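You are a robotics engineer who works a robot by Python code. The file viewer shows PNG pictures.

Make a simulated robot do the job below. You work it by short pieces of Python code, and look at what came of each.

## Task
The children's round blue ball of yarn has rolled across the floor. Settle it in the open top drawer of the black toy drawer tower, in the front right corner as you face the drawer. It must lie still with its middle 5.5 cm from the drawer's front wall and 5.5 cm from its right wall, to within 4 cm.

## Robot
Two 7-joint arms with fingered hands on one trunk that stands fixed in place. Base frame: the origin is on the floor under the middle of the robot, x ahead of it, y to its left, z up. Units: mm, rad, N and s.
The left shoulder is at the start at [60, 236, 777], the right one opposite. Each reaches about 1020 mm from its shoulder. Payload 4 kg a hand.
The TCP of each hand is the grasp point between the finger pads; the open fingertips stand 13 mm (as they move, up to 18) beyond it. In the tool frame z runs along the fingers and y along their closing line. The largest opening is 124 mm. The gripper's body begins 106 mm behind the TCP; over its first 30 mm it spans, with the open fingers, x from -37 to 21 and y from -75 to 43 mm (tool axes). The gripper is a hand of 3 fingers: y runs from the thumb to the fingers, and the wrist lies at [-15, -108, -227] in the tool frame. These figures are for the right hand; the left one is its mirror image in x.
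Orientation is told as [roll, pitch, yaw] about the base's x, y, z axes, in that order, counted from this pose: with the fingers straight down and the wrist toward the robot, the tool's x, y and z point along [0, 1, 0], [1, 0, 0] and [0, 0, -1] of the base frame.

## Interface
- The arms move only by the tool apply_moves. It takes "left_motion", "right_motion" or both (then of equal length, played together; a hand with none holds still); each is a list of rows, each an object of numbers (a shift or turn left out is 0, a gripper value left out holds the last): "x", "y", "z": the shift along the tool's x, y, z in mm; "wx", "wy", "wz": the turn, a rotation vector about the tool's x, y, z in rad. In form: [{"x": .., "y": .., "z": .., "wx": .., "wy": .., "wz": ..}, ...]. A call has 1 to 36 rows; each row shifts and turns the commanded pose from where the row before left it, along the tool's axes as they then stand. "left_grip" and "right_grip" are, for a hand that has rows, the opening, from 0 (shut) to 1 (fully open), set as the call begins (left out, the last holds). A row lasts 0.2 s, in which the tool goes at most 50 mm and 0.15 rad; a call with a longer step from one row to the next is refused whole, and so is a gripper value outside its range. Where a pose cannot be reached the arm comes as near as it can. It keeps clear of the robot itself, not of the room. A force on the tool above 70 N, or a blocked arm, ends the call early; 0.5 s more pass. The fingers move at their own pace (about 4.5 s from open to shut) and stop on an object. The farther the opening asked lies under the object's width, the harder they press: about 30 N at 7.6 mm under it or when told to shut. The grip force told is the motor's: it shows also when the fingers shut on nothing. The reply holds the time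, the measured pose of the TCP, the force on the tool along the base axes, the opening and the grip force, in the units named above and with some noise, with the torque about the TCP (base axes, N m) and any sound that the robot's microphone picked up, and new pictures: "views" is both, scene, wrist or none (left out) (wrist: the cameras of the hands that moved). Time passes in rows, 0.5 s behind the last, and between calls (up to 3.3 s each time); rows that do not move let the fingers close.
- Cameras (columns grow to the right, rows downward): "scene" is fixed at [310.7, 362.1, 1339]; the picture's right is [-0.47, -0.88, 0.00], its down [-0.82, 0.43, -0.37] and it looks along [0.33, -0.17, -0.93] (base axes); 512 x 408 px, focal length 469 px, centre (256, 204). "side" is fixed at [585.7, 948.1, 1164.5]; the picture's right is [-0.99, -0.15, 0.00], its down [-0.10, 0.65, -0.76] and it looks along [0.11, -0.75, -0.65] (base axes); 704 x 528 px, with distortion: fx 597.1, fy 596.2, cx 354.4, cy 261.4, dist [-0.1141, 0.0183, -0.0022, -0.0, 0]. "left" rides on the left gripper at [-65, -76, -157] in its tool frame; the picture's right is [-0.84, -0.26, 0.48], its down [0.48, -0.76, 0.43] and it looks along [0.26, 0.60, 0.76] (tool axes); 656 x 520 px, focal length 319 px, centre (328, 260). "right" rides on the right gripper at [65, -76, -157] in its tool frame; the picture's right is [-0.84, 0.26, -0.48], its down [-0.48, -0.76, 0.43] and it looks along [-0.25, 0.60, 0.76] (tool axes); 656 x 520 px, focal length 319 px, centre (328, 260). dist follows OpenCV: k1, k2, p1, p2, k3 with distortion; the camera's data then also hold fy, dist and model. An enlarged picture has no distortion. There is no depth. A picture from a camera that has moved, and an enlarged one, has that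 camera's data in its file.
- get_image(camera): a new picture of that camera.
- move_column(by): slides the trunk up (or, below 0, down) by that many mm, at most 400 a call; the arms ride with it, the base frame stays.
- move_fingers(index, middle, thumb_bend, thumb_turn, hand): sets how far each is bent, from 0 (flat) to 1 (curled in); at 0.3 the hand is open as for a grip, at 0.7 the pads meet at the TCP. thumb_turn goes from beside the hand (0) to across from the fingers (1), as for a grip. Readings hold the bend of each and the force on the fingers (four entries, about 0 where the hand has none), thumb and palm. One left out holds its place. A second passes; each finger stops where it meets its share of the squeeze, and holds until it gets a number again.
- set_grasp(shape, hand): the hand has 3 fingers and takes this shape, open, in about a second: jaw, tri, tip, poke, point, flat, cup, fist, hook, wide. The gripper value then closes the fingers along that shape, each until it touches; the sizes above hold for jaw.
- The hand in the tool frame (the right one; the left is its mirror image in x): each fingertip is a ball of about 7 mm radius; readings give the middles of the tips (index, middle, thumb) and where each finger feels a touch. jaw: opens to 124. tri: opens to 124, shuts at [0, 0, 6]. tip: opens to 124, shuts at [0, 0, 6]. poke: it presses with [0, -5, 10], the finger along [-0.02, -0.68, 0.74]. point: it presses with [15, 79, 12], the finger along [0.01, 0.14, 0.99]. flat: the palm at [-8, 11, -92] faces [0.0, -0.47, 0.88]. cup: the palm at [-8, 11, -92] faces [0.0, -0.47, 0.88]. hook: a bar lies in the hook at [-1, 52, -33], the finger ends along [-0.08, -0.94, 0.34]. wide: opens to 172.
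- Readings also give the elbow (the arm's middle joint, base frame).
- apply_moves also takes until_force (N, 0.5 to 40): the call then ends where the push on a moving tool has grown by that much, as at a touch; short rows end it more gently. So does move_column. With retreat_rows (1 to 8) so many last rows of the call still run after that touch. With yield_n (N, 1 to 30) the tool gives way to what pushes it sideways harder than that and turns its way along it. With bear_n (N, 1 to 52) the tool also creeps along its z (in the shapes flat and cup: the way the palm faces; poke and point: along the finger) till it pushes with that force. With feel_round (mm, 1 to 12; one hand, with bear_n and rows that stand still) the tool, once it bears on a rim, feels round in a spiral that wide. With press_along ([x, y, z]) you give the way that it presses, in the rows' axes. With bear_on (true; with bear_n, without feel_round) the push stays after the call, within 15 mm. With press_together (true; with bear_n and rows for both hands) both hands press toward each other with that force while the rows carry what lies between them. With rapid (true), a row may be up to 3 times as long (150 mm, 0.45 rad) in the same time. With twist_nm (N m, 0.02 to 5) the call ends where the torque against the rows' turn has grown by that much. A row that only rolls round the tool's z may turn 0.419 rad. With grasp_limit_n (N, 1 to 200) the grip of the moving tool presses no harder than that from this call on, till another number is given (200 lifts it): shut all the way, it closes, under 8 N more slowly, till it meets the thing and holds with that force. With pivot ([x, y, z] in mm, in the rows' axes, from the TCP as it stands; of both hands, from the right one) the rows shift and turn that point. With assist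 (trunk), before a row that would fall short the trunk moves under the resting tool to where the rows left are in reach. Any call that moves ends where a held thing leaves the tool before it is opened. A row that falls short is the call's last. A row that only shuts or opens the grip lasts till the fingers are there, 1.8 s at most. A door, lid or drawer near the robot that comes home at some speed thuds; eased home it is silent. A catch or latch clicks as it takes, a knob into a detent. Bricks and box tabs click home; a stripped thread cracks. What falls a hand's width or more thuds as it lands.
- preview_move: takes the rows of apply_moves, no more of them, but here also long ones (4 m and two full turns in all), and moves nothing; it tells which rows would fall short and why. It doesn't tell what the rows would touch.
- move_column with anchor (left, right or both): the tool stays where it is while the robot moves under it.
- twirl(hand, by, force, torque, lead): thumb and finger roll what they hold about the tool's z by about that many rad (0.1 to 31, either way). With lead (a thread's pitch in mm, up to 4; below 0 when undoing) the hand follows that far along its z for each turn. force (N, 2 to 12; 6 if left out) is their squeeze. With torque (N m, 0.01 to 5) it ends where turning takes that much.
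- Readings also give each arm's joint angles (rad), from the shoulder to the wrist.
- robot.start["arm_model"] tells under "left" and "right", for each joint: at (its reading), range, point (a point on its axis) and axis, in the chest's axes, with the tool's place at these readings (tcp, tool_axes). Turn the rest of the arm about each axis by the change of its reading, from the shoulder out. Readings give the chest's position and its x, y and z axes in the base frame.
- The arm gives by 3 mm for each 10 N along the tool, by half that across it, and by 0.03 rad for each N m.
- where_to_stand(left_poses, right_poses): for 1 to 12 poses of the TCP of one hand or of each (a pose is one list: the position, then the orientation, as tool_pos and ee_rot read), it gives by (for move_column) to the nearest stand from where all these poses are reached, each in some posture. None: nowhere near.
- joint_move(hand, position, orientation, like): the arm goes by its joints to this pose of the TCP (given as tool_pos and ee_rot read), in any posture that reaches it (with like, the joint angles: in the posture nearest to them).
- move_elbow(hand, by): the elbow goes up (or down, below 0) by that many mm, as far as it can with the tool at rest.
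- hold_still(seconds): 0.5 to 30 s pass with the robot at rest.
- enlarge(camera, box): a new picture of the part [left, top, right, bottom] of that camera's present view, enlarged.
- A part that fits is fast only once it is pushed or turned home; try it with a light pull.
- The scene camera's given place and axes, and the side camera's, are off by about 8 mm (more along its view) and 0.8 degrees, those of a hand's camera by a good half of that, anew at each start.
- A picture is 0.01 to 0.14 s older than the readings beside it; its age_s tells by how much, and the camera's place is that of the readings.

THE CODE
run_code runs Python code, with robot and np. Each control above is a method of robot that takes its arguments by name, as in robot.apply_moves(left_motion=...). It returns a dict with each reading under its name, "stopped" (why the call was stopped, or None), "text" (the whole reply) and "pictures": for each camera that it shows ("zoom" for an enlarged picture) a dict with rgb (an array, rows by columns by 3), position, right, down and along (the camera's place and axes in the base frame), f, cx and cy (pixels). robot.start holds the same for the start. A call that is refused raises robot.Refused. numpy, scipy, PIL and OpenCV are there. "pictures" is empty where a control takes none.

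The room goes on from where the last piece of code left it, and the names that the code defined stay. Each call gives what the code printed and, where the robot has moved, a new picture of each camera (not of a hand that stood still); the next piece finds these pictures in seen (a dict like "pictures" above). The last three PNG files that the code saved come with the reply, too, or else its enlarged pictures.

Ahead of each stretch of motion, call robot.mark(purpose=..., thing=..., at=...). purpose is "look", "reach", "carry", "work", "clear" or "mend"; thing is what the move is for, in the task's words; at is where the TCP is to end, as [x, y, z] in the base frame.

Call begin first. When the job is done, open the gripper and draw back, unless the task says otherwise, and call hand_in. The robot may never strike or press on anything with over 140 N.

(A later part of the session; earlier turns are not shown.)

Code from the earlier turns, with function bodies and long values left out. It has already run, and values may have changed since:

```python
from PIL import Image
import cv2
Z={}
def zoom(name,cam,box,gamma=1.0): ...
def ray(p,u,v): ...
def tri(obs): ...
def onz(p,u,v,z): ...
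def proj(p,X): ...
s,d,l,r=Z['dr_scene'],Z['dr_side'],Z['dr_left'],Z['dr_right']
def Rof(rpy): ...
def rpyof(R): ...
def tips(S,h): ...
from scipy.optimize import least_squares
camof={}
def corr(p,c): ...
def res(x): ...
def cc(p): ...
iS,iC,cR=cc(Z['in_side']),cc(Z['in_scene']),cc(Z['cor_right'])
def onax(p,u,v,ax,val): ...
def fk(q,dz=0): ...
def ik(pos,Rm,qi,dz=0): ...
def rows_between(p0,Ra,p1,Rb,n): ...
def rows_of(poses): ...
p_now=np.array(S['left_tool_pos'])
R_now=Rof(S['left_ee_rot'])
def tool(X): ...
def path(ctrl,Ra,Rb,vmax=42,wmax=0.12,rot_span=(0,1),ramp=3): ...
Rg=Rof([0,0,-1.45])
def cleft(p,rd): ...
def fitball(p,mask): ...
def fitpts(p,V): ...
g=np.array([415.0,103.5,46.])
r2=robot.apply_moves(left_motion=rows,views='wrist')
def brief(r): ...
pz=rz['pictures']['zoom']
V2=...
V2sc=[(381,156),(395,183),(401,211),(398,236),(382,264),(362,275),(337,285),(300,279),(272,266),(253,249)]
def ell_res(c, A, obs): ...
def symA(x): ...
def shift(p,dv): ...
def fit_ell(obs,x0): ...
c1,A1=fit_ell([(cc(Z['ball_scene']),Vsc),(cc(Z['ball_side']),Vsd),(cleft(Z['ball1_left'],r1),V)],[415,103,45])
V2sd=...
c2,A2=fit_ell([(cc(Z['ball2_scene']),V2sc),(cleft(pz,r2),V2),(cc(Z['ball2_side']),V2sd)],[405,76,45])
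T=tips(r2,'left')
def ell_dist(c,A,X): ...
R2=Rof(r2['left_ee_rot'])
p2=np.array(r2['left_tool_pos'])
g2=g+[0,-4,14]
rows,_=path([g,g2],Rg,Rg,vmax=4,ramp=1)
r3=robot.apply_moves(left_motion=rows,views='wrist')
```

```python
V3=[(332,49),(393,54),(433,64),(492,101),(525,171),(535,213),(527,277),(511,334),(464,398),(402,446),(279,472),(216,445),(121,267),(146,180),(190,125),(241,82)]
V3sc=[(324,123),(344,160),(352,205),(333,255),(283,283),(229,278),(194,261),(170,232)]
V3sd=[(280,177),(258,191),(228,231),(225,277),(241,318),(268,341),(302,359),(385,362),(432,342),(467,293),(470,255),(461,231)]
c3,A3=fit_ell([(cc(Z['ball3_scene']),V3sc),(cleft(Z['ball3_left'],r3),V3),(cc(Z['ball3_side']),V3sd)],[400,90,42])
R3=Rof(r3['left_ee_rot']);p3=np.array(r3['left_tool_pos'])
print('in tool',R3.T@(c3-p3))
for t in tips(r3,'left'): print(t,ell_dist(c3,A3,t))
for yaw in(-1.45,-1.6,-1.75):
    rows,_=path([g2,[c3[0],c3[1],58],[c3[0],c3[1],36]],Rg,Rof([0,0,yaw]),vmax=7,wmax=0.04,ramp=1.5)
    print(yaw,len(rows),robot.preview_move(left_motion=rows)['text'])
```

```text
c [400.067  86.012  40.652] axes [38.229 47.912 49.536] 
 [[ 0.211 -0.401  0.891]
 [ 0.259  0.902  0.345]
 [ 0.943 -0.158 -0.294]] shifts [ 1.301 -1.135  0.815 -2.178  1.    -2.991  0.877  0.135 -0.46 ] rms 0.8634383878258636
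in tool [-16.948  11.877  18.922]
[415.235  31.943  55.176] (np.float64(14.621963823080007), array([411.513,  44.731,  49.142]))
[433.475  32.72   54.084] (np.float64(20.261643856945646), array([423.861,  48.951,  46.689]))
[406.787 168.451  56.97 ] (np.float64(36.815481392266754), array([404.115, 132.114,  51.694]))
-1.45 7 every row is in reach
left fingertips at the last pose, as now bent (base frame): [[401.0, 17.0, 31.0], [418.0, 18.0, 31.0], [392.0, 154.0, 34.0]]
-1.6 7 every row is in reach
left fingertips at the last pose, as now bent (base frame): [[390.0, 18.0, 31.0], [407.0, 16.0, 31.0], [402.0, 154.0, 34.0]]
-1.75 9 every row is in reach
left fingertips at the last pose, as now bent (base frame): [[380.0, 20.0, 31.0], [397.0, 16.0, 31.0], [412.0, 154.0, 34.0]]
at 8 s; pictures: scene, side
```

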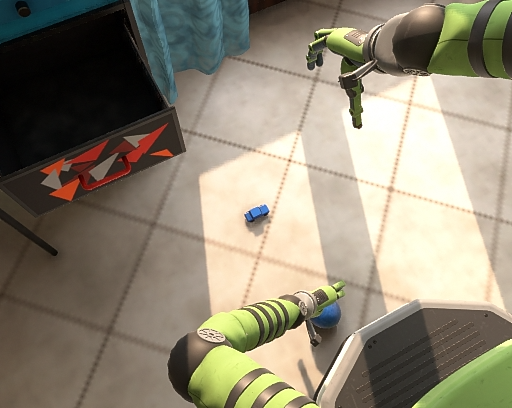

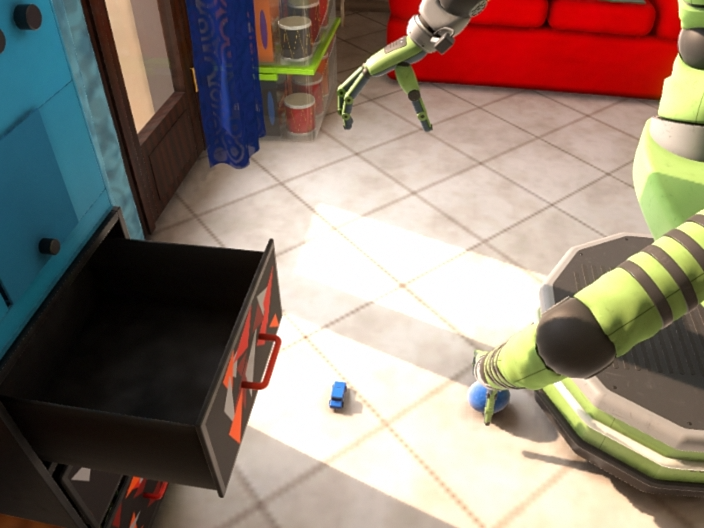

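```python
Rg2=Rof([0,0,-1.52]);g3=np.array([399.8,86.5,39.])
rows,_=path([g2,[400.5,87,59],g3],Rg,Rg2,vmax=7,wmax=0.04,ramp=1.5)
print(robot.preview_move(left_motion=rows)['text'])
robot.mark(purpose='reach',thing='blue ball of yarn',at=g3.tolist())
r4=robot.apply_moves(left_motion=rows,until_force=4,views='wrist')
brief(r4)
```

```text
every row is in reach
left fingertips at the last pose, as now bent (base frame): [[396.0, 18.0, 34.0], [413.0, 18.0, 34.0], [396.0, 155.0, 37.0]]
{'stopped': None, 'clock': 9.8, 'left_tool_pos': [400.9, 84.7, 39.3], 'left_ee_rot': [-0.001, -0.002, -1.512], 'left_wrist_force': [-0.4, -0.2, 0.2], 'left_torque': [0.0, 0.02, 0.01], 'left_gripper_width': 123.2, 'left_grasp_force': 0.1, 'left_shape': 'jaw', 'left_bend': [0.3, 0.3, 0.3, 0.98], 'left_finger forces': [0.0, 0.1, 0.0, 0.0, 0.0, 0.0], 'left_fingertips': [[-8.7, 67.4, 4.3], [9.5, 68.9, 5.3], [-0.1, -69.1, 2.6]], 'left_joint angles': [0.648, 1.812, 0.253, 1.487, -0.991, -0.005, -1.216], 'left_elbow': [366.4, 393.9, 577.2], "left joints allow a turn about the tool's z of": [1.047, -0.175], 'chest position': [1.2, 1.2, 777.1]}
at 10 s; pictures: scene, left, side
```

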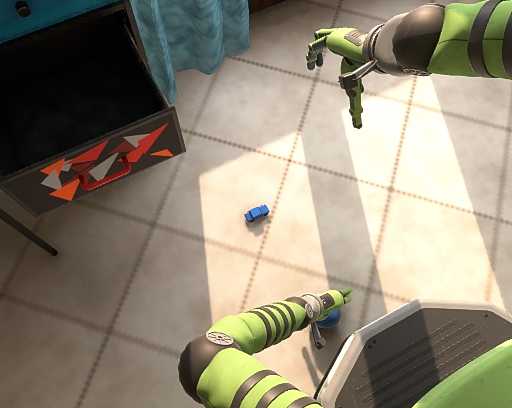

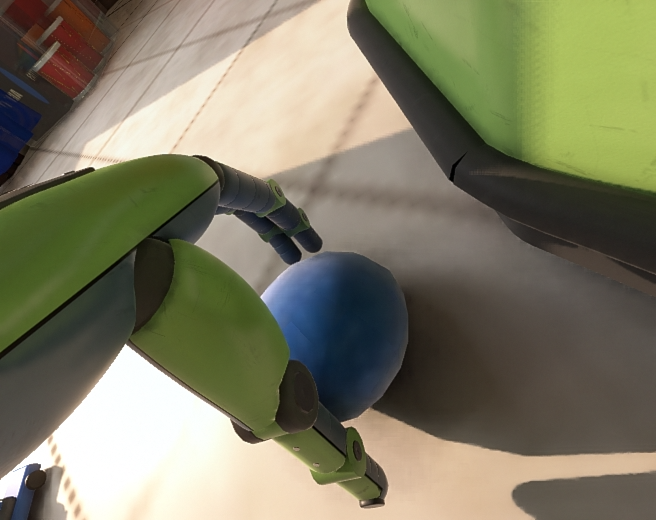

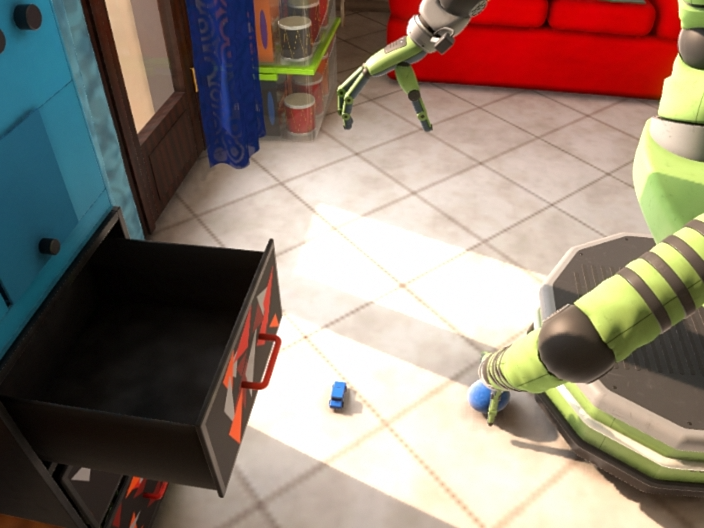

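```python
robot.mark(purpose='reach',thing='blue ball of yarn',at=g3.tolist())
r5=robot.apply_moves(left_motion=[{}],left_grip=0.0,grasp_limit_n=10,views='wrist')
brief(r5)
```

```text
{'stopped': None, 'clock': 12.2, 'left_tool_pos': [400.6, 85.1, 39.4], 'left_ee_rot': [-0.001, 0.0, -1.512], 'left_wrist_force': [-0.4, 0.5, 2.1], 'left_mean force': [-0.04, 0.14, 0.23], 'left_torque': [0.05, 0.0, 0.02], 'left_gripper_width': 89.1, 'left_grasp_force': 10.1, 'left_shape': 'jaw', 'left_bend': [0.43, 0.43, 0.4, 0.99], 'left_finger forces': [5.9, 3.0, 0.1, 0.0, 10.5, 0.0], 'left_fingertips': [[-7.3, 49.2, 5.3], [8.6, 50.5, 5.2], [0.9, -54.0, 7.2]], 'left_touch': [[-5.6, 44.4, 4.3], [6.7, 44.9, 3.5], [-0.6, -37.4, -16.7]], 'left_joint angles': [0.644, 1.81, 0.251, 1.489, -0.99, -0.007, -1.215], 'left_elbow': [367.3, 398.0, 578.5], "left joints allow a turn about the tool's z of": [3.316, -0.175], 'chest position': [1.1, 1.2, 777.1]}
at 12 s; pictures: scene, left, side
```

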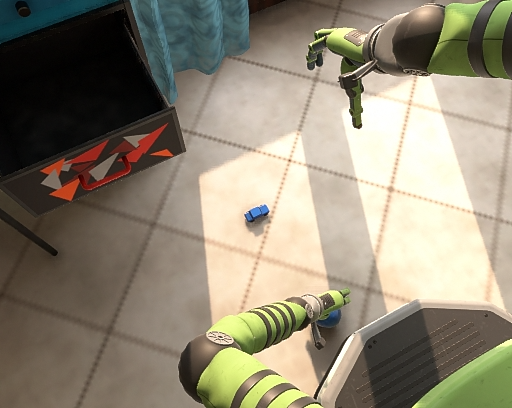

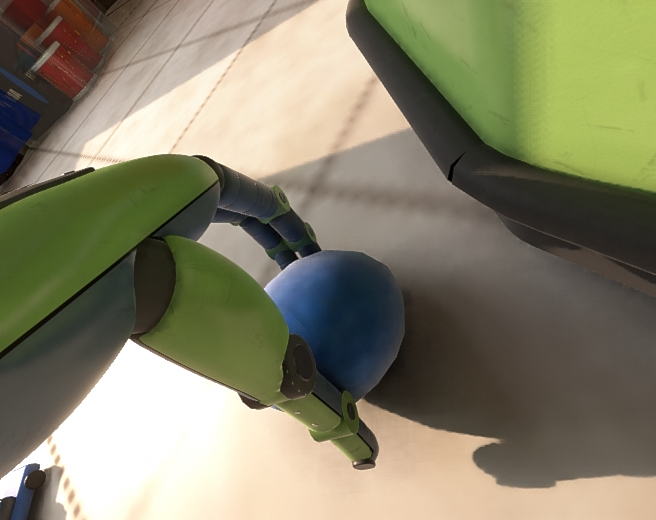

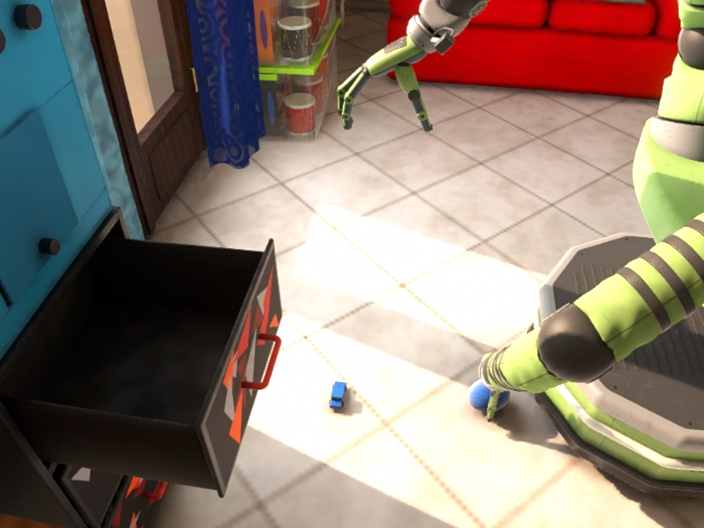

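```python
Rp=Rof([0,0,-0.42]);hov=np.array([894,333,660.])
up=np.array([412,104,150.])
rowsA,posesA=path([g3,[401,88,95],up],Rg2,Rg2,vmax=25,ramp=4)
rowsB,posesB=path([up,[470,200,480],[530,335,745],[760,335,680],hov],Rg2,Rp,vmax=44,rot_span=(0.05,0.8))
print(len(rowsA),len(rowsB))
print(robot.preview_move(left_motion=rowsA+rowsB)['text'])
q=np.array(r5['left_joint angles'])
for p,Rm in posesB:
    q,e=ik(p,Rm,q);P=fk(q)[2];print(p.round(),rpyof(Rm)[2].round(2),q.round(2),round(e,1),P[3].round())
coarse=posesA[:1]+posesB[::2]+[(hov,Rp)]+[(hov-[0,0,k],Rp) for k in(50,100,150,190)]
print(robot.preview_move(left_motion=rows_of(coarse))['text'])
```

```text
8 23
every row is in reach
left fingertips at the last pose, as now bent (base frame): [[934.0, 306.0, 656.0], [942.0, 321.0, 656.0], [844.0, 356.0, 654.0]]
[412. 104. 150.] -1.52 [ 0.52  1.52  0.2   1.8  -0.88 -0.1  -1.16] 0.0 [409. 410. 693.]
[414. 107. 159.] -1.52 [ 0.52  1.5   0.2   1.82 -0.87 -0.09 -1.15] 0.0 [410. 413. 702.]
[418. 114. 182.] -1.52 [ 0.52  1.44  0.21  1.87 -0.87 -0.08 -1.15] 0.0 [409. 422. 724.]
[424. 125. 218.] -1.47 [ 0.52  1.35  0.22  1.95 -0.83 -0.11 -1.12] 0.0 [408. 431. 761.]
[432. 138. 258.] -1.4 [ 0.51  1.24  0.22  2.04 -0.78 -0.14 -1.08] 0.0 [402. 440. 803.]
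[440. 151. 298.] -1.33 [ 0.52  1.13  0.24  2.11 -0.73 -0.15 -1.04] 0.0 [390. 451. 843.]
[449. 165. 337.] -1.26 [ 0.54  1.03  0.27  2.17 -0.7  -0.14 -1.  ] 0.0 [373. 461. 880.]
[459. 179. 376.] -1.18 [ 0.57  0.92  0.32  2.21 -0.66 -0.11 -0.96] 0.0 [352. 471. 916.]
[470. 194. 414.] -1.11 [ 0.61  0.82  0.38  2.24 -0.62 -0.07 -0.91] 0.0 [327. 479. 948.]
[483. 209. 452.] -1.04 [ 0.66  0.73  0.45  2.26 -0.58 -0.02 -0.86] 0.0 [300. 486. 976.]
[498. 224. 489.] -0.97 [ 0.72  0.65  0.53  2.25 -0.53  0.04 -0.83] 0.0 [ 274.  489. 1000.]
[515. 240. 524.] -0.9 [ 0.77  0.58  0.61  2.22 -0.48  0.1  -0.79] 0.0 [ 252.  489. 1020.]
[535. 256. 559.] -0.82 [ 0.8   0.53  0.67  2.18 -0.42  0.17 -0.76] 0.0 [ 234.  485. 1036.]
[559. 271. 590.] -0.75 [ 0.8   0.48  0.69  2.11 -0.38  0.24 -0.72] 0.0 [ 224.  478. 1049.]
[587. 286. 619.] -0.68 [ 0.77  0.46  0.68  2.02 -0.35  0.3  -0.67] 0.0 [ 223.  470. 1057.]
[619. 300. 643.] -0.61 [ 0.71  0.46  0.63  1.91 -0.35  0.36 -0.6 ] 0.0 [ 230.  462. 1059.]
[656. 311. 660.] -0.54 [ 0.63  0.49  0.57  1.79 -0.37  0.41 -0.51] 0.0 [ 246.  454. 1056.]
[696. 321. 671.] -0.46 [ 0.54  0.54  0.5   1.65 -0.4   0.46 -0.43] 0.0 [ 269.  444. 1046.]
[738. 327. 676.] -0.42 [ 0.47  0.62  0.45  1.5  -0.43  0.52 -0.38] 0.0 [ 298.  436. 1029.]
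[780. 331. 675.] -0.42 [ 0.43  0.72  0.45  1.31 -0.43  0.61 -0.4 ] 0.0 [ 330.  428. 1000.]
[822. 333. 671.] -0.42 [ 0.38  0.84  0.45  1.09 -0.44  0.7  -0.44] 0.0 [364. 414. 966.]
[860. 333. 665.] -0.42 [ 0.32  0.98  0.45  0.84 -0.44  0.81 -0.48] 0.0 [396. 392. 926.]
[884. 333. 662.] -0.42 [ 0.28  1.09  0.45  0.61 -0.44  0.9  -0.53] 0.0 [419. 367. 891.]
[894. 333. 660.] -0.42 [ 0.25  1.16  0.46  0.47 -0.44  0.97 -0.56] 0.0 [431. 350. 871.]
every row is in reach
left fingertips at the last pose, as now bent (base frame): [[935.0, 307.0, 466.0], [943.0, 322.0, 466.0], [844.0, 356.0, 464.0]]
at 12 s; pictures: scene, side
```

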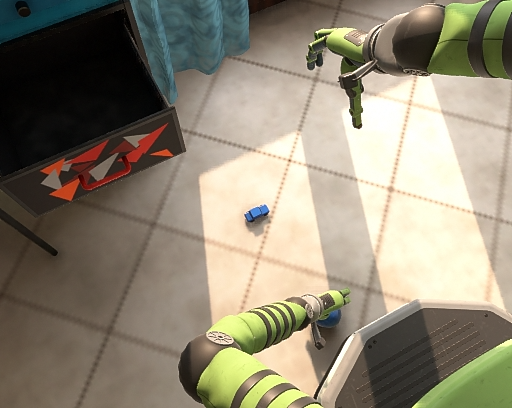

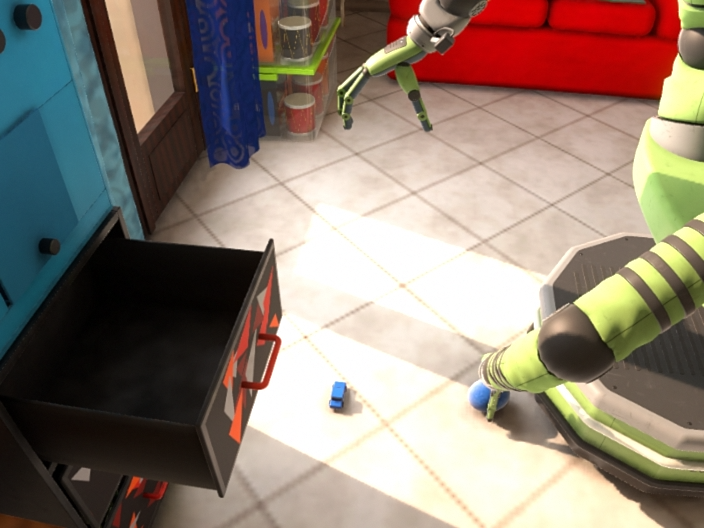

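```python
robot.mark(purpose='carry',thing='blue ball of yarn',at=[894,333,475])
r6=robot.apply_moves(left_motion=rowsA);brief(r6)
ok=r6['stopped'] is None and abs(r6['left_gripper_width']-89)<4 and all(t is not None for t in r6.get('left_touch',[None]))
if ok:
    r7=robot.apply_moves(left_motion=rowsB);brief(r7)
```

```text
{'stopped': None, 'clock': 14.3, 'left_tool_pos': [410.9, 103.8, 151.4], 'left_ee_rot': [0.001, -0.002, -1.521], 'left_wrist_force': [0.0, 0.5, -0.5], 'left_torque': [0.0, 0.04, -0.01], 'left_gripper_width': 83.3, 'left_grasp_force': 10.4, 'left_shape': 'jaw', 'left_bend': [0.46, 0.45, 0.42, 1.0], 'left_finger forces': [4.0, 2.2, 0.1, 0.0, 6.8, 0.0], 'left_fingertips': [[-7.8, 44.3, 5.8], [10.8, 46.4, 5.6], [0.4, -48.2, 5.8]], 'left_touch': [[-6.8, 40.2, 3.9], [8.3, 41.0, 3.2], [-0.7, -24.1, -26.3]], 'left_joint angles': [0.515, 1.515, 0.19, 1.81, -0.887, -0.11, -1.141], 'left_elbow': [410.8, 408.3, 695.5], "left joints allow a turn about the tool's z of": [4.712, -6.283], 'chest position': [1.3, 1.3, 777.1]}
at 14 s; pictures: scene, left, side
```

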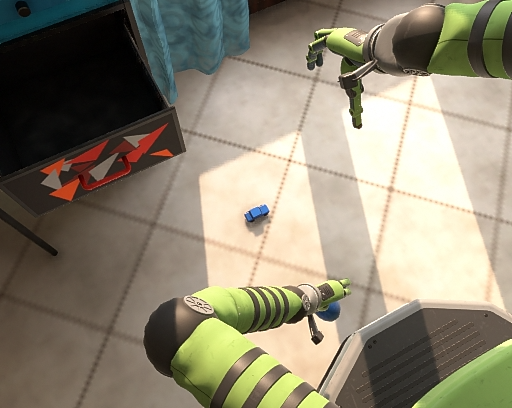

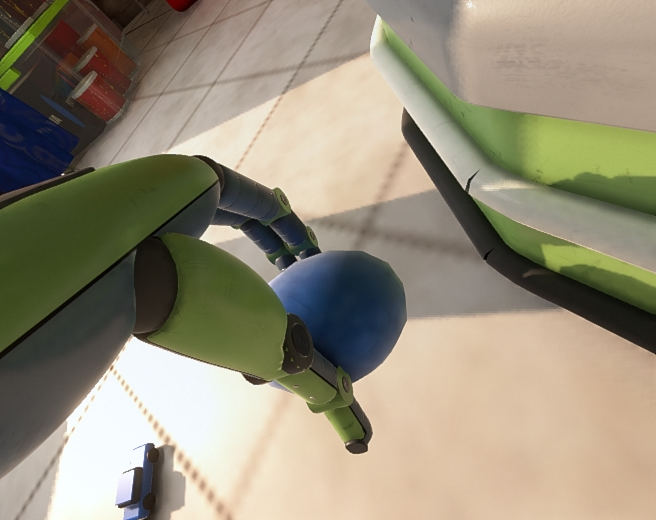

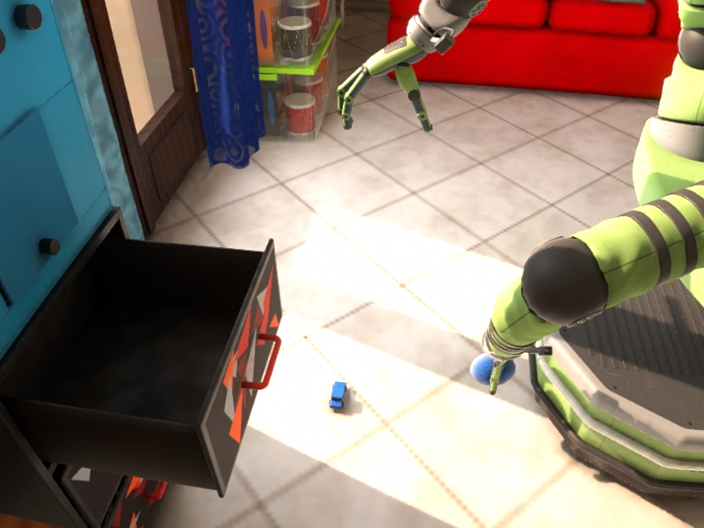

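```python
zoom('ball4_left','left',[230,220,430,415],0.7)
zoom('ball4_scene','scene',[290,270,360,340],0.8);camof[id(Z['ball4_scene'])]='scene'
zoom('ball4_side','side',[450,325,540,415]);camof[id(Z['ball4_side'])]='side'
```

```text
ball4_left {'position': array([341.9, 176. , 309.3]), 'right': array([-0.849,  0.211, -0.484]), 'down': array([ 0.443,  0.783, -0.436]), 'along': array([ 0.287, -0.585, -0.759]), 'f': 850.2, 'cx': 322.7, 'cy': 106.7, 'age_s': 0.106, 'rgb': (520, 656, 3)}
ball4_scene {'position': array([ 310.7,  362.1, 1339. ]), 'right': array([-0.467, -0.884,  0.   ]), 'down': array([-0.821,  0.433, -0.371]), 'along': array([ 0.329, -0.173, -0.928]), 'f': 2731.2, 'cx': -146.2, 'cy': -384.7, 'age_s': 0.109, 'rgb': (408, 512, 3)}
ball4_side {'position': array([ 585.7,  948.1, 1164.5]), 'right': array([-0.989, -0.147,  0.   ]), 'down': array([-0.096,  0.646, -0.758]), 'along': array([ 0.111, -0.749, -0.653]), 'f': 3365.5, 'cx': -452.5, 'cy': -361.3, 'age_s': 0.094, 'rgb': (525, 704, 3)}
at 14 s; pictures: ball4_left.png, ball4_scene.png, ball4_side.png
```

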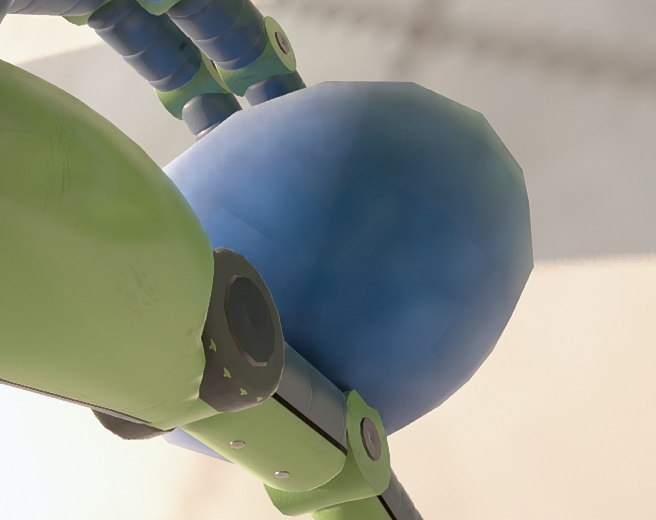

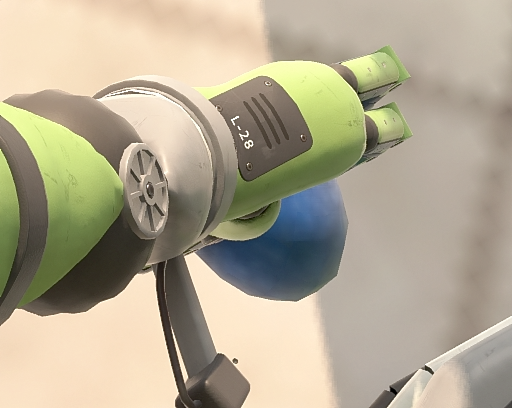

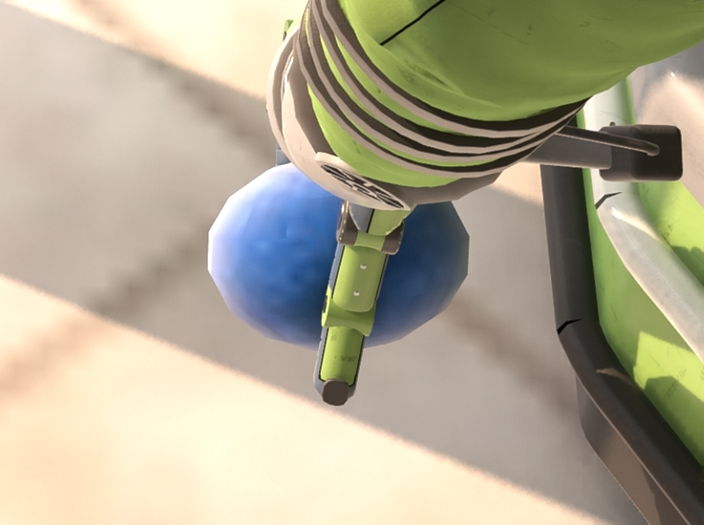

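```python
V4=[(165,167),(236,113),(326,82),(413,82),(482,113),(523,170),(534,265),(499,338),(470,381),(440,406),(392,434),(163,440),(230,462)]
V4sc=[(337,179),(348,220),(338,274),(298,301),(250,297),(214,274),(196,252)]
V4sd=[(276,166),(228,197),(208,233),(208,269),(227,305),(268,336),(315,347),(396,341),(445,308),(468,273),(469,238),(452,204)]
def fit_air(obs,x0):
    def f(x):
        A=symA(x[3:9]);ob=[(shift(p,x[9+3*i:12+3*i]),Vs) for i,(p,Vs) in enumerate(obs)]
        return np.r_[ell_res(x[:3],A,ob)/0.4,x[9:]/3,(x[3:9]-[45,45,45,0,0,0])/30]
    s_=least_squares(f,np.r_[x0,45,45,45,0,0,0,np.zeros(3*len(obs))]);A=symA(s_.x[3:9]);w,vv=np.linalg.eigh(A)
    print('c',s_.x[:3],'axes',w,'\n',vv.T,'shifts',s_.x[9:],'rms',np.sqrt(np.mean(s_.fun**2)));return s_.x[:3],A
c4,A4=fit_air([(cc(Z['ball4_scene']),V4sc),(cleft(Z['ball4_left'],r6),V4),(cc(Z['ball4_side']),V4sd)],[410,100,155])
R6=Rof(r6['left_ee_rot']);p6=np.array(r6['left_tool_pos'])
print('in tool',R6.T@(c4-p6),R6.T@np.linalg.eigh(A4)[1][:,0],'half extents',np.linalg.norm(R6.T@A4,axis=1))
for t in r6['left_touch']:
    X=p6+R6@np.array(t);dd,Q=ell_dist(c4,A4,X);n=np.linalg.solve(A4@A4,Q-c4);print(t,dd,R6.T@n/np.linalg.norm(n))
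```

```text
c [407.48   98.455 153.555] axes [35.223 41.372 49.245] 
 [[-0.065  0.968 -0.241]
 [-0.249 -0.249 -0.936]
 [-0.966 -0.     0.258]] shifts [ 0.698 -1.276  0.664 -1.163  1.335 -0.084  0.465 -0.059 -0.58 ] rms 0.6626383362112215
in tool [-3.679  5.172 -2.148] [-0.016 -0.971  0.239] half extents [48.74  35.626 41.624]
[-6.8, 40.2, 3.9] -0.3901685300634891 [-0.063  0.996  0.064]
[8.3, 41.0, 3.2] 1.1723486924723008 [0.168 0.985 0.027]
[-0.7, -24.1, -26.3] -0.8526722201999177 [ 0.096 -0.863 -0.496]
at 14 s; pictures: none, as the robot has not moved
```

```python
r6b=robot.hold_still(seconds=1.0);brief(r6b)
```

```text
{'stopped': None, 'clock': 15.3, 'left_tool_pos': [411.3, 104.1, 151.4], 'left_ee_rot': [0.001, -0.002, -1.521], 'left_wrist_force': [-0.5, 0.2, -0.5], 'left_mean force': [-0.15, -0.2, -0.55], 'left_torque': [-0.01, 0.01, 0.02], 'left_gripper_width': 83.0, 'left_grasp_force': 9.8, 'left_shape': 'jaw', 'left_bend': [0.46, 0.46, 0.42, 1.0], 'left_finger forces': [3.3, 1.9, 0.0, 0.0, 5.8, 0.0], 'left_fingertips': [[-7.9, 44.3, 5.9], [9.1, 45.1, 6.1], [1.4, -47.0, 5.5]], 'left_touch': [[-5.2, 39.5, 4.1], [8.3, 40.2, 3.0], [-3.1, -22.8, -21.1]], 'left_joint angles': [0.517, 1.515, 0.192, 1.81, -0.888, -0.11, -1.141], 'left_elbow': [410.8, 408.3, 695.5], 'chest position': [1.3, 1.3, 777.1]}
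at 15 s; pictures: scene, side
```

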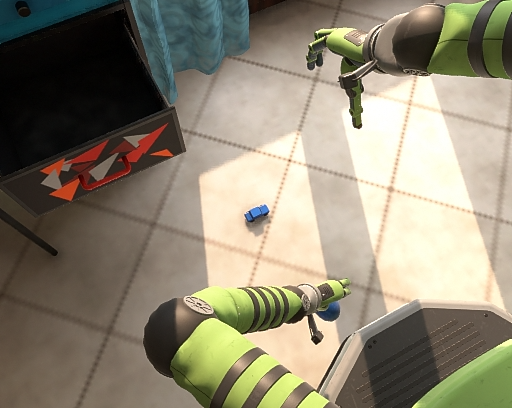

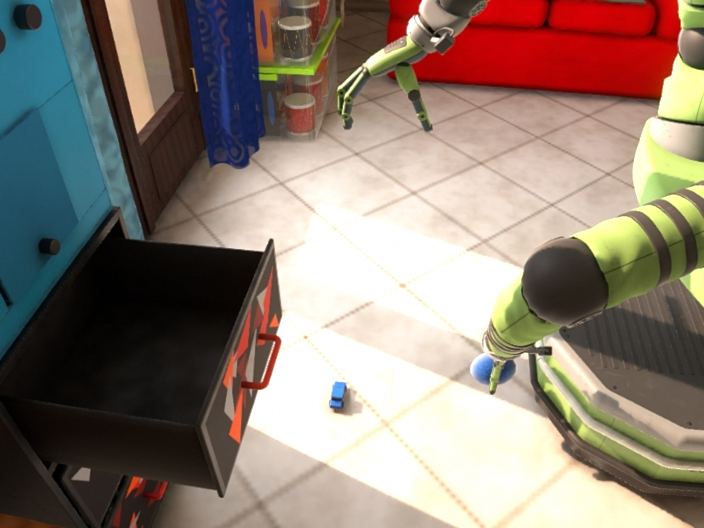

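```python
pn=zoom('ball5_left','left',[230,220,430,415],0.7)
v=(255*(pn['rgb']/255.)**.7).astype(np.uint8).copy()
for u_,v_ in V4: cv2.circle(v,(u_,v_),3,(255,0,0),-1)
Image.fromarray(v).save('ball5_left.png')
pn=zoom('ball5_side','side',[450,325,540,415]);v=pn['rgb'].copy()
for u_,v_ in V4sd: cv2.circle(v,(u_,v_),3,(255,0,0),-1)
Image.fromarray(v).save('ball5_side.png')
```

```text
ball5_left {'position': array([342.3, 176.3, 309.3]), 'right': array([-0.849,  0.211, -0.484]), 'down': array([ 0.443,  0.783, -0.436]), 'along': array([ 0.287, -0.584, -0.759]), 'f': 850.2, 'cx': 322.7, 'cy': 106.7, 'age_s': 0.11, 'rgb': (520, 656, 3)}
ball5_side {'position': array([ 585.7,  948.1, 1164.5]), 'right': array([-0.989, -0.147,  0.   ]), 'down': array([-0.096,  0.646, -0.758]), 'along': array([ 0.111, -0.749, -0.653]), 'f': 3365.5, 'cx': -452.5, 'cy': -361.3, 'age_s': 0.098, 'rgb': (525, 704, 3)}
at 15 s; pictures: ball5_left.png, ball5_side.png
```

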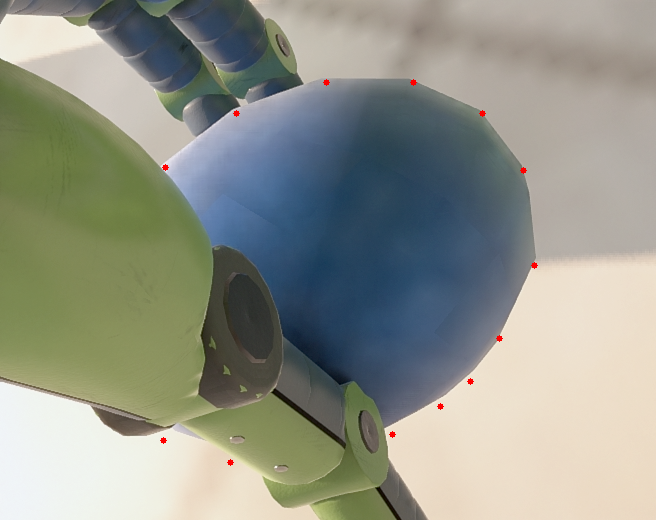

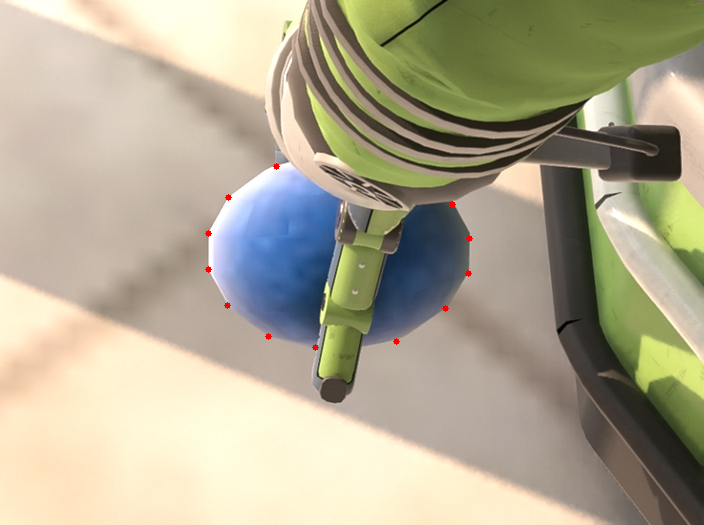

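```python
robot.mark(purpose='carry',thing='blue ball of yarn',at=[894,333,475])
r7=robot.apply_moves(left_motion=rowsB);brief(r7)
```

```text
{'stopped': None, 'clock': 21.2, 'left_tool_pos': [892.8, 332.8, 663.4], 'left_ee_rot': [-0.002, -0.004, -0.418], 'left_wrist_force': [-0.2, 0.7, 0.1], 'left_torque': [0.02, 0.03, 0.01], 'left_gripper_width': 79.8, 'left_grasp_force': 9.6, 'left_shape': 'jaw', 'left_bend': [0.48, 0.47, 0.42, 1.0], 'left_finger forces': [2.7, 2.2, 0.1, 0.1, 5.5, 0.1], 'left_fingertips': [[-7.6, 40.5, 5.5], [9.2, 43.4, 4.1], [0.9, -43.8, 5.7]], 'left_touch': [[-7.4, 35.4, 4.1], [8.7, 37.9, 3.6], [-3.7, -22.4, -18.6]], 'left_joint angles': [0.248, 1.127, 0.428, 0.52, -0.408, 0.946, -0.557], 'left_elbow': [427.3, 355.0, 882.7], "left joints allow a turn about the tool's z of": [0.0, -1.396], 'chest position': [2.2, -0.0, 777.6]}
at 21 s; pictures: scene, left, side
```

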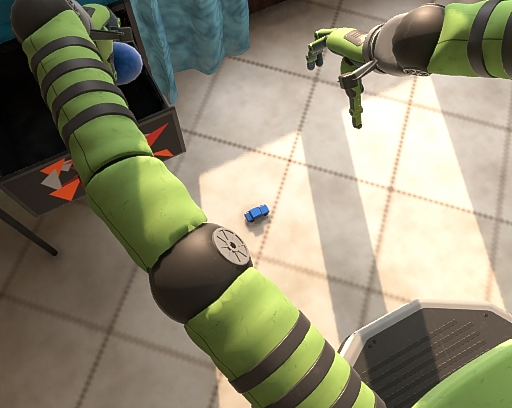

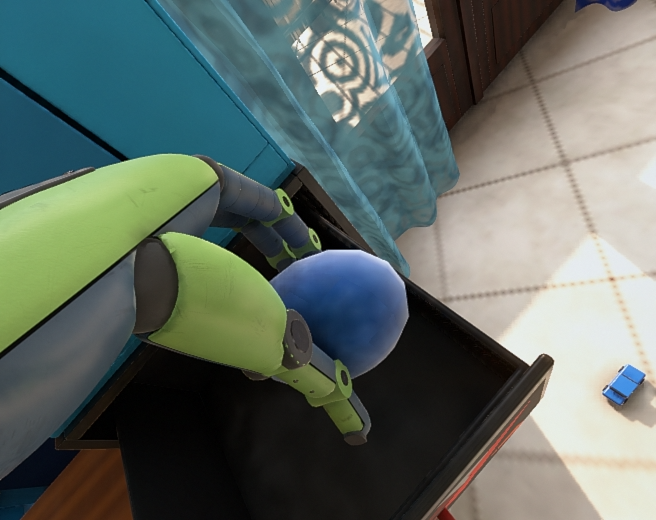

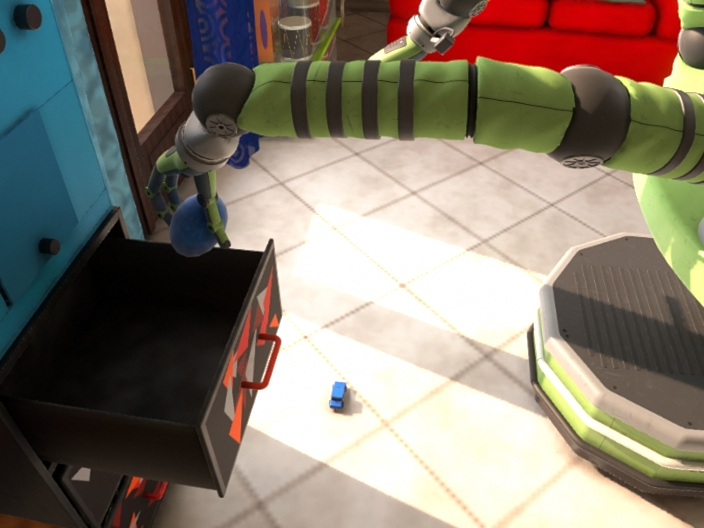

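```python
zoom('cor7_left','left',[340,260,600,520],0.5)
zoom('hand7_side','side',[125,95,305,275],0.8);camof[id(Z['hand7_side'])]='side'
zoom('hand7_scene','scene',[60,0,200,130],0.6);camof[id(Z['hand7_scene'])]='scene'
pr=robot.get_image(camera='right')['pictures']['right']
```

```text
cor7_left {'position': array([797.9, 304.7, 820.8]), 'right': array([-0.575, -0.661, -0.481]), 'down': array([-0.497,  0.75 , -0.436]), 'along': array([ 0.649, -0.011, -0.76 ]), 'f': 637.7, 'cx': 44.0, 'cy': 0.0, 'age_s': 0.097, 'rgb': (520, 656, 3)}
hand7_side {'position': array([ 585.7,  948.1, 1164.5]), 'right': array([-0.989, -0.147,  0.   ]), 'down': array([-0.096,  0.646, -0.758]), 'along': array([ 0.111, -0.749, -0.653]), 'f': 1697.3, 'cx': 756.5, 'cy': 484.7, 'age_s': 0.118, 'rgb': (525, 704, 3)}
hand7_scene {'position': array([ 310.7,  362.1, 1339. ]), 'right': array([-0.467, -0.884,  0.   ]), 'down': array([-0.821,  0.433, -0.371]), 'along': array([ 0.329, -0.173, -0.928]), 'f': 1470.7, 'cx': 651.4, 'cy': 640.2, 'age_s': 0.1, 'rgb': (408, 512, 3)}
at 21 s; pictures: cor7_left.png, hand7_side.png, hand7_scene.png
```

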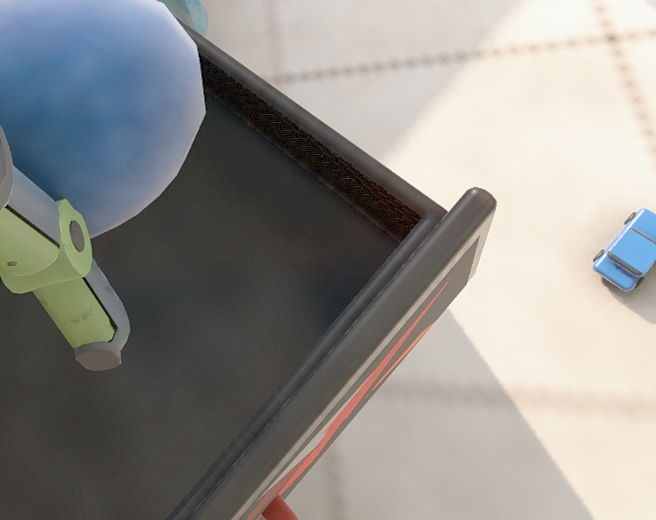

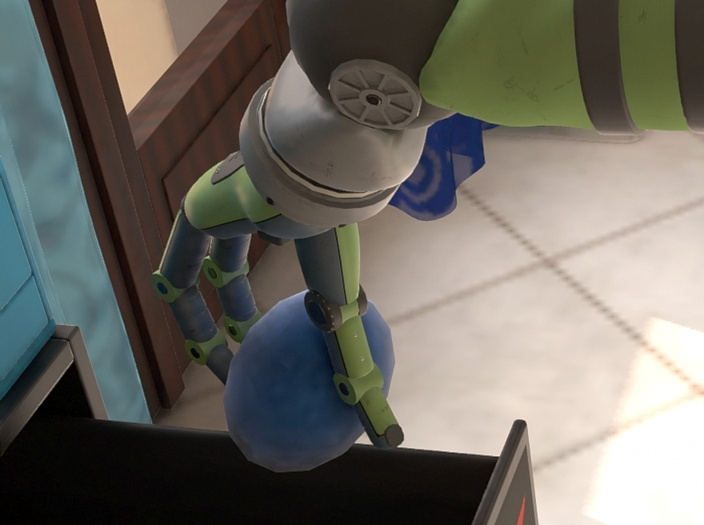

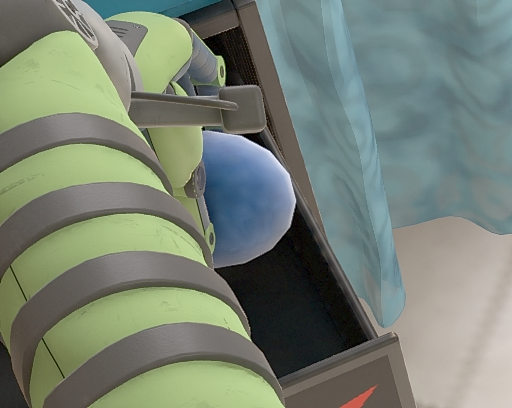

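```python
L7=cleft(Z['cor7_left'],r7);h7=cc(Z['hand7_side']);s7=cc(Z['hand7_scene'])
R7=Rof(r7['left_ee_rot']);p7=np.array(r7['left_tool_pos'])
print('TR',tri([(L7,487,192),(h7,520,421),(s7,394,334),(cR,266,266),(cc(l),528,70)]))
for nm,Lx in (('corr',L7),('raw',Z['cor7_left'])):
    print(nm,'panel top',onax(Lx,470,190,2,591),onax(Lx,494,206,2,591),'inner corner top',onax(Lx,422,217,2,574),'front inner',onax(Lx,167,519,2,574),'right inner',onax(Lx,200,54,2,574),'right outer',onax(Lx,448,211,2,574),'bottom edge',onax(Lx,400,242,2,435),onax(Lx,207,95,2,435))
    print(' car',onax(Lx,633,249,2,13))
print('tips in side',[proj(h7,t).round() for t in tips(r7,'left')])
V7sd=[(240,344),(256,321),(280,301),(306,291),(369,299),(387,324),(395,355),(392,380),(364,432),(343,454),(310,471),(276,472),(249,460),(228,429),(223,402),(229,366)]
V7sc=[(204,131),(240,136),(268,150),(288,173),(296,200),(291,226),(272,249),(244,263),(215,268)]
V7=[(270,280),(297,260),(327,249),(360,249),(387,261),(405,283),(409,316),(396,346),(371,369),(353,379)]
c7,A7=fit_air([(s7,V7sc),(cleft(seen['left'],r7),V7),(h7,V7sd)],p7)
print('ball rel',c7-p7,'half ext',np.linalg.norm(A7,axis=1))
# wrist ring: circle around the flange axis
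ax=np.array([0,.604,.797]);w0=np.array([15,-108,-227.]);e1=np.array([1,0,0.]);e2=np.cross(ax,e1)
def ring(p,Rm,t,rad):
    a=np.linspace(0,2*np.pi,90);return p+(w0+ax*t+rad*(np.outer(np.cos(a),e1)+np.outer(np.sin(a),e2)))@Rm.T
for nm,cam,p,Rm in (('hand7_side',h7,p7,R7),('handL_side',cc(Z['handL_side']),p_now,R_now)):
    v=cam['rgb'].copy()
    for t,rad,col in ((88,33,(255,0,0)),(66,34,(255,255,0)),(30,38,(0,255,255))):
        for X in ring(p,Rm,t,rad): cv2.circle(v,tuple(int(round(a)) for a in proj(cam,X)),1,col,-1)
    Image.fromarray(v).save(nm+'_o.png')
```

```text
TR (array([817.4, 259. , 594.8]), [2.2, 0.5, 1.2, 1.9, 0.4])
corr panel top [819.5 262.1 591. ] [812.8 262.1 591. ] inner corner top [826.  274.5 574. ] front inner [826.4 397.9 574. ] right inner [920.1 274.2 574. ] right outer [821.9 268.2 574. ] bottom edge [841.8 274.1 435. ] [968.4 275.3 435. ]
 car [749.7 115.5  13. ]
raw panel top [820.1 261.2 591. ] [813.2 261.1 591. ] inner corner top [826.6 274.1 574. ] front inner [825.2 401.  574. ] right inner [923.7 275.1 574. ] right outer [822.4 267.5 574. ] bottom edge [842.9 273.7 435. ] [972.1 276.8 435. ]
 car [753.1 111.3  13. ]
tips in side [array([271., 365.]), array([242., 378.]), array([386., 431.])]
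c [898.523 325.065 664.585] axes [32.736 41.988 49.086] 
 [[ 0.884 -0.466  0.04 ]
 [ 0.204  0.461  0.864]
 [-0.421 -0.755  0.503]] shifts [-0.718  1.668  0.034  1.076 -0.676 -0.313 -0.357 -0.991  0.279] rms 0.6035691355875228
ball rel [ 5.723 -7.735  1.185] half ext [36.576 44.51  43.876]
at 21 s; pictures: hand7_side_o.png, handL_side_o.png
```

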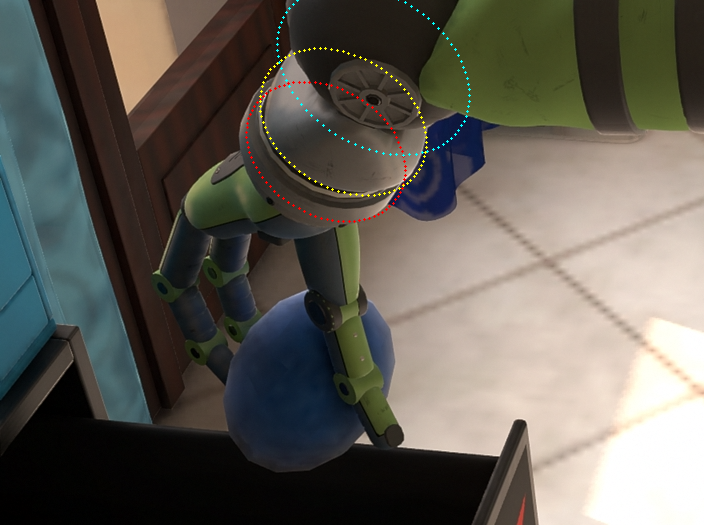

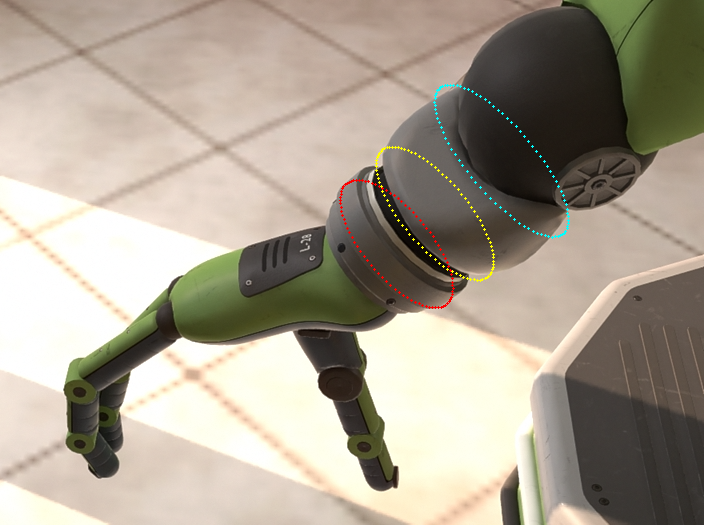

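```python
mid=np.array([891,338,500.]);low=np.array([891,338,470.])
rowsC,_=path([hov,[891,339,630],mid],Rp,Rp,vmax=17,ramp=2)
rowsD=rows_between(mid,Rp,low,Rp,10)
pv=robot.preview_move(left_motion=rowsC+rowsD+rows_of([(low,Rp),(np.array([898,335,476.]),Rp),(np.array([897,337,560.]),Rp),(np.array([890,340,650.]),Rp)]));print(len(rowsC),pv['text'])
if 'every row is in reach' in pv['text']:
    robot.mark(purpose='carry',thing='blue ball of yarn',at=[891,338,476])
    r8=robot.apply_moves(left_motion=rowsC);brief(r8)
    if r8['stopped'] is None and np.linalg.norm(r8['left_wrist_force'])<2.5:
        r9=robot.apply_moves(left_motion=rowsD,until_force=2.0);brief(r9)
```

```text
12 every row is in reach
left fingertips at the last pose, as now bent (base frame): [[923.0, 316.0, 646.0], [932.0, 332.0, 646.0], [849.0, 359.0, 645.0]]
{'stopped': None, 'clock': 24.1, 'left_tool_pos': [888.8, 337.3, 501.6], 'left_ee_rot': [-0.004, -0.004, -0.418], 'left_wrist_force': [-0.2, 0.0, 0.2], 'left_torque': [-0.02, -0.02, 0.03], 'left_gripper_width': 79.4, 'left_grasp_force': 9.6, 'left_shape': 'jaw', 'left_bend': [0.48, 0.47, 0.42, 1.0], 'left_finger forces': [2.9, 2.1, 0.0, 0.1, 5.2, 0.0], 'left_fingertips': [[-7.6, 40.5, 5.5], [9.8, 42.0, 4.6], [0.9, -44.4, 5.9]], 'left_touch': [[-6.1, 36.1, 4.0], [9.0, 36.9, 3.5], [-3.4, -22.6, -19.2]], 'left_joint angles': [0.347, 1.265, 0.412, 0.651, -0.396, 0.688, -0.623], 'left_elbow': [428.7, 374.6, 818.4], "left joints allow a turn about the tool's z of": [0.175, -1.571], 'chest position': [2.2, -0.0, 777.6]}
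{'stopped': "stopped in row 10 (left hand): the force on the tool changed by as much as was asked; the commanded pose now lies on the row's line, as far along as the tool got", 'clock': 27.0, 'left_tool_pos': [889.9, 338.4, 473.6], 'left_ee_rot': [-0.004, -0.004, -0.418], 'left_wrist_force': [0.0, 0.2, 0.4], 'left_torque': [0.01, -0.03, -0.01], 'left_gripper_width': 79.3, 'left_grasp_force': 9.6, 'left_shape': 'jaw', 'left_bend': [0.48, 0.48, 0.42, 1.0], 'left_finger forces': [2.9, 2.1, 0.0, 0.1, 5.3, 0.0], 'left_fingertips': [[-7.6, 40.5, 5.5], [10.5, 42.6, 3.7], [0.9, -44.4, 5.9]], 'left_touch': [[-5.8, 36.4, 3.7], [7.9, 36.8, 2.0], [-4.0, -22.1, -18.9]], 'left_joint angles': [0.354, 1.316, 0.414, 0.62, -0.394, 0.67, -0.648], 'left_elbow': [434.2, 372.6, 797.7], "left joints allow a turn about the tool's z of": [0.175, -1.396], 'chest position': [2.2, -0.0, 777.6]}
at 27 s; pictures: scene, left, side
```

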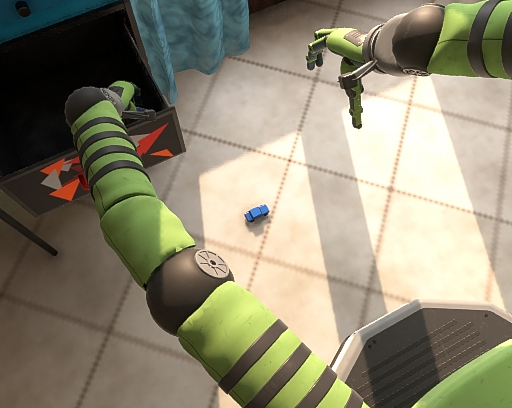

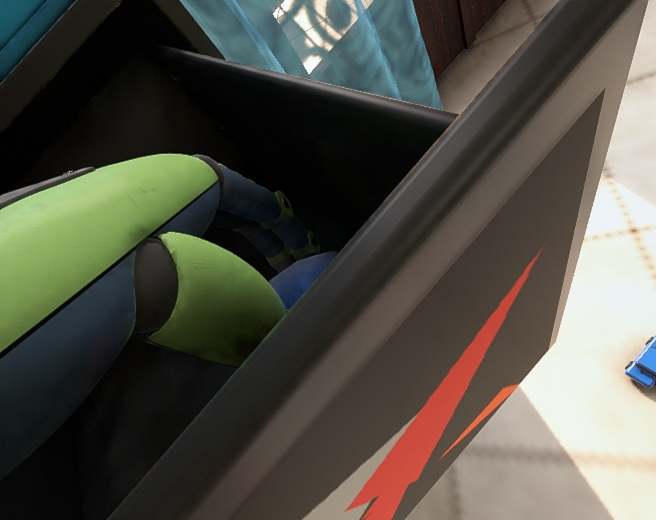

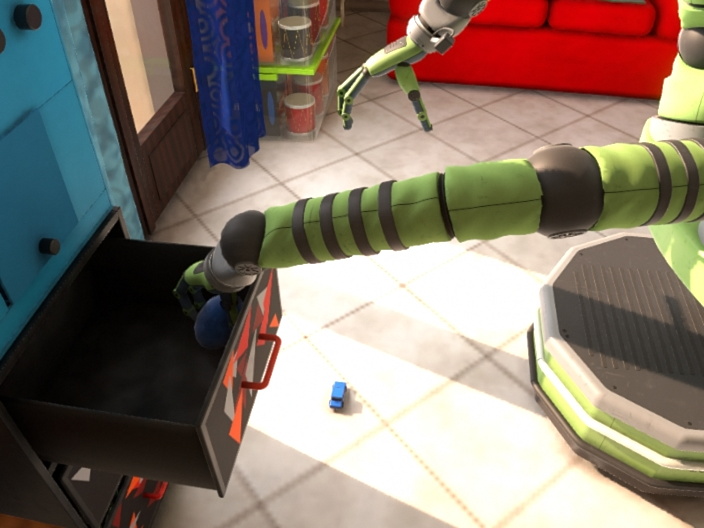

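```python
pn=zoom('hand9_side','side',[150,230,300,380],0.55);camof[id(pn)]='side';h9=cc(pn)
p9=np.array(r9['left_tool_pos']);R9=Rof(r9['left_ee_rot'])
def draw_ell(v,cam,c,A,col=(255,0,0)):
    o=np.linalg.solve(A,cam['position']-c);n=o/np.linalg.norm(o);k=1/np.linalg.norm(o)
    a=np.cross(n,[1,0,0]);a/=np.linalg.norm(a);b=np.cross(n,a)
    for t in np.linspace(0,2*np.pi,60):
        X=c+A@(n*k+np.sqrt(1-k*k)*(a*np.cos(t)+b*np.sin(t)));cv2.circle(v,tuple(int(round(x)) for x in proj(cam,X)),1,col,-1)
v=(255*(pn['rgb']/255.)**.55).astype(np.uint8).copy();draw_ell(v,h9,c7-p7+p9,A7);Image.fromarray(v).save('hand9_side.png')
L9=cleft(seen['left'],r9)
print('redtip',tri([(L9,545,245),(cR,155,376),(iC,368,358),(iS,619,157)]))
print('BR',tri([(L9,555,343),(cc(r),209,426),(cc(s),329,268),(iS,649,316)]))
pr=zoom('h9_right','right',[0,0,200,160],0.55)
```

```text
hand9_side {'position': array([ 585.7,  948.1, 1164.5]), 'right': array([-0.989, -0.147,  0.   ]), 'down': array([-0.096,  0.646, -0.758]), 'along': array([ 0.111, -0.749, -0.653]), 'f': 2047.8, 'cx': 802.5, 'cy': 108.5, 'age_s': 0.098, 'rgb': (525, 704, 3)}
redtip (array([813.4, 278.1, 558.8]), [0.8, 0.4, 0.9, 0.2])
BR (array([814.4, 259.9, 424.5]), [2.0, 2.0, 1.9, 1.0])
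h9_right {'position': array([587.5,  78.5, 830.6]), 'right': array([ 0.257, -0.836,  0.484]), 'down': array([-0.761, -0.484, -0.432]), 'along': array([ 0.596, -0.258, -0.761]), 'f': 1036.2, 'cx': 1066.0, 'cy': 845.0, 'age_s': 0.108, 'rgb': (520, 656, 3)}
at 27 s; pictures: hand9_side.png, h9_right.png
```

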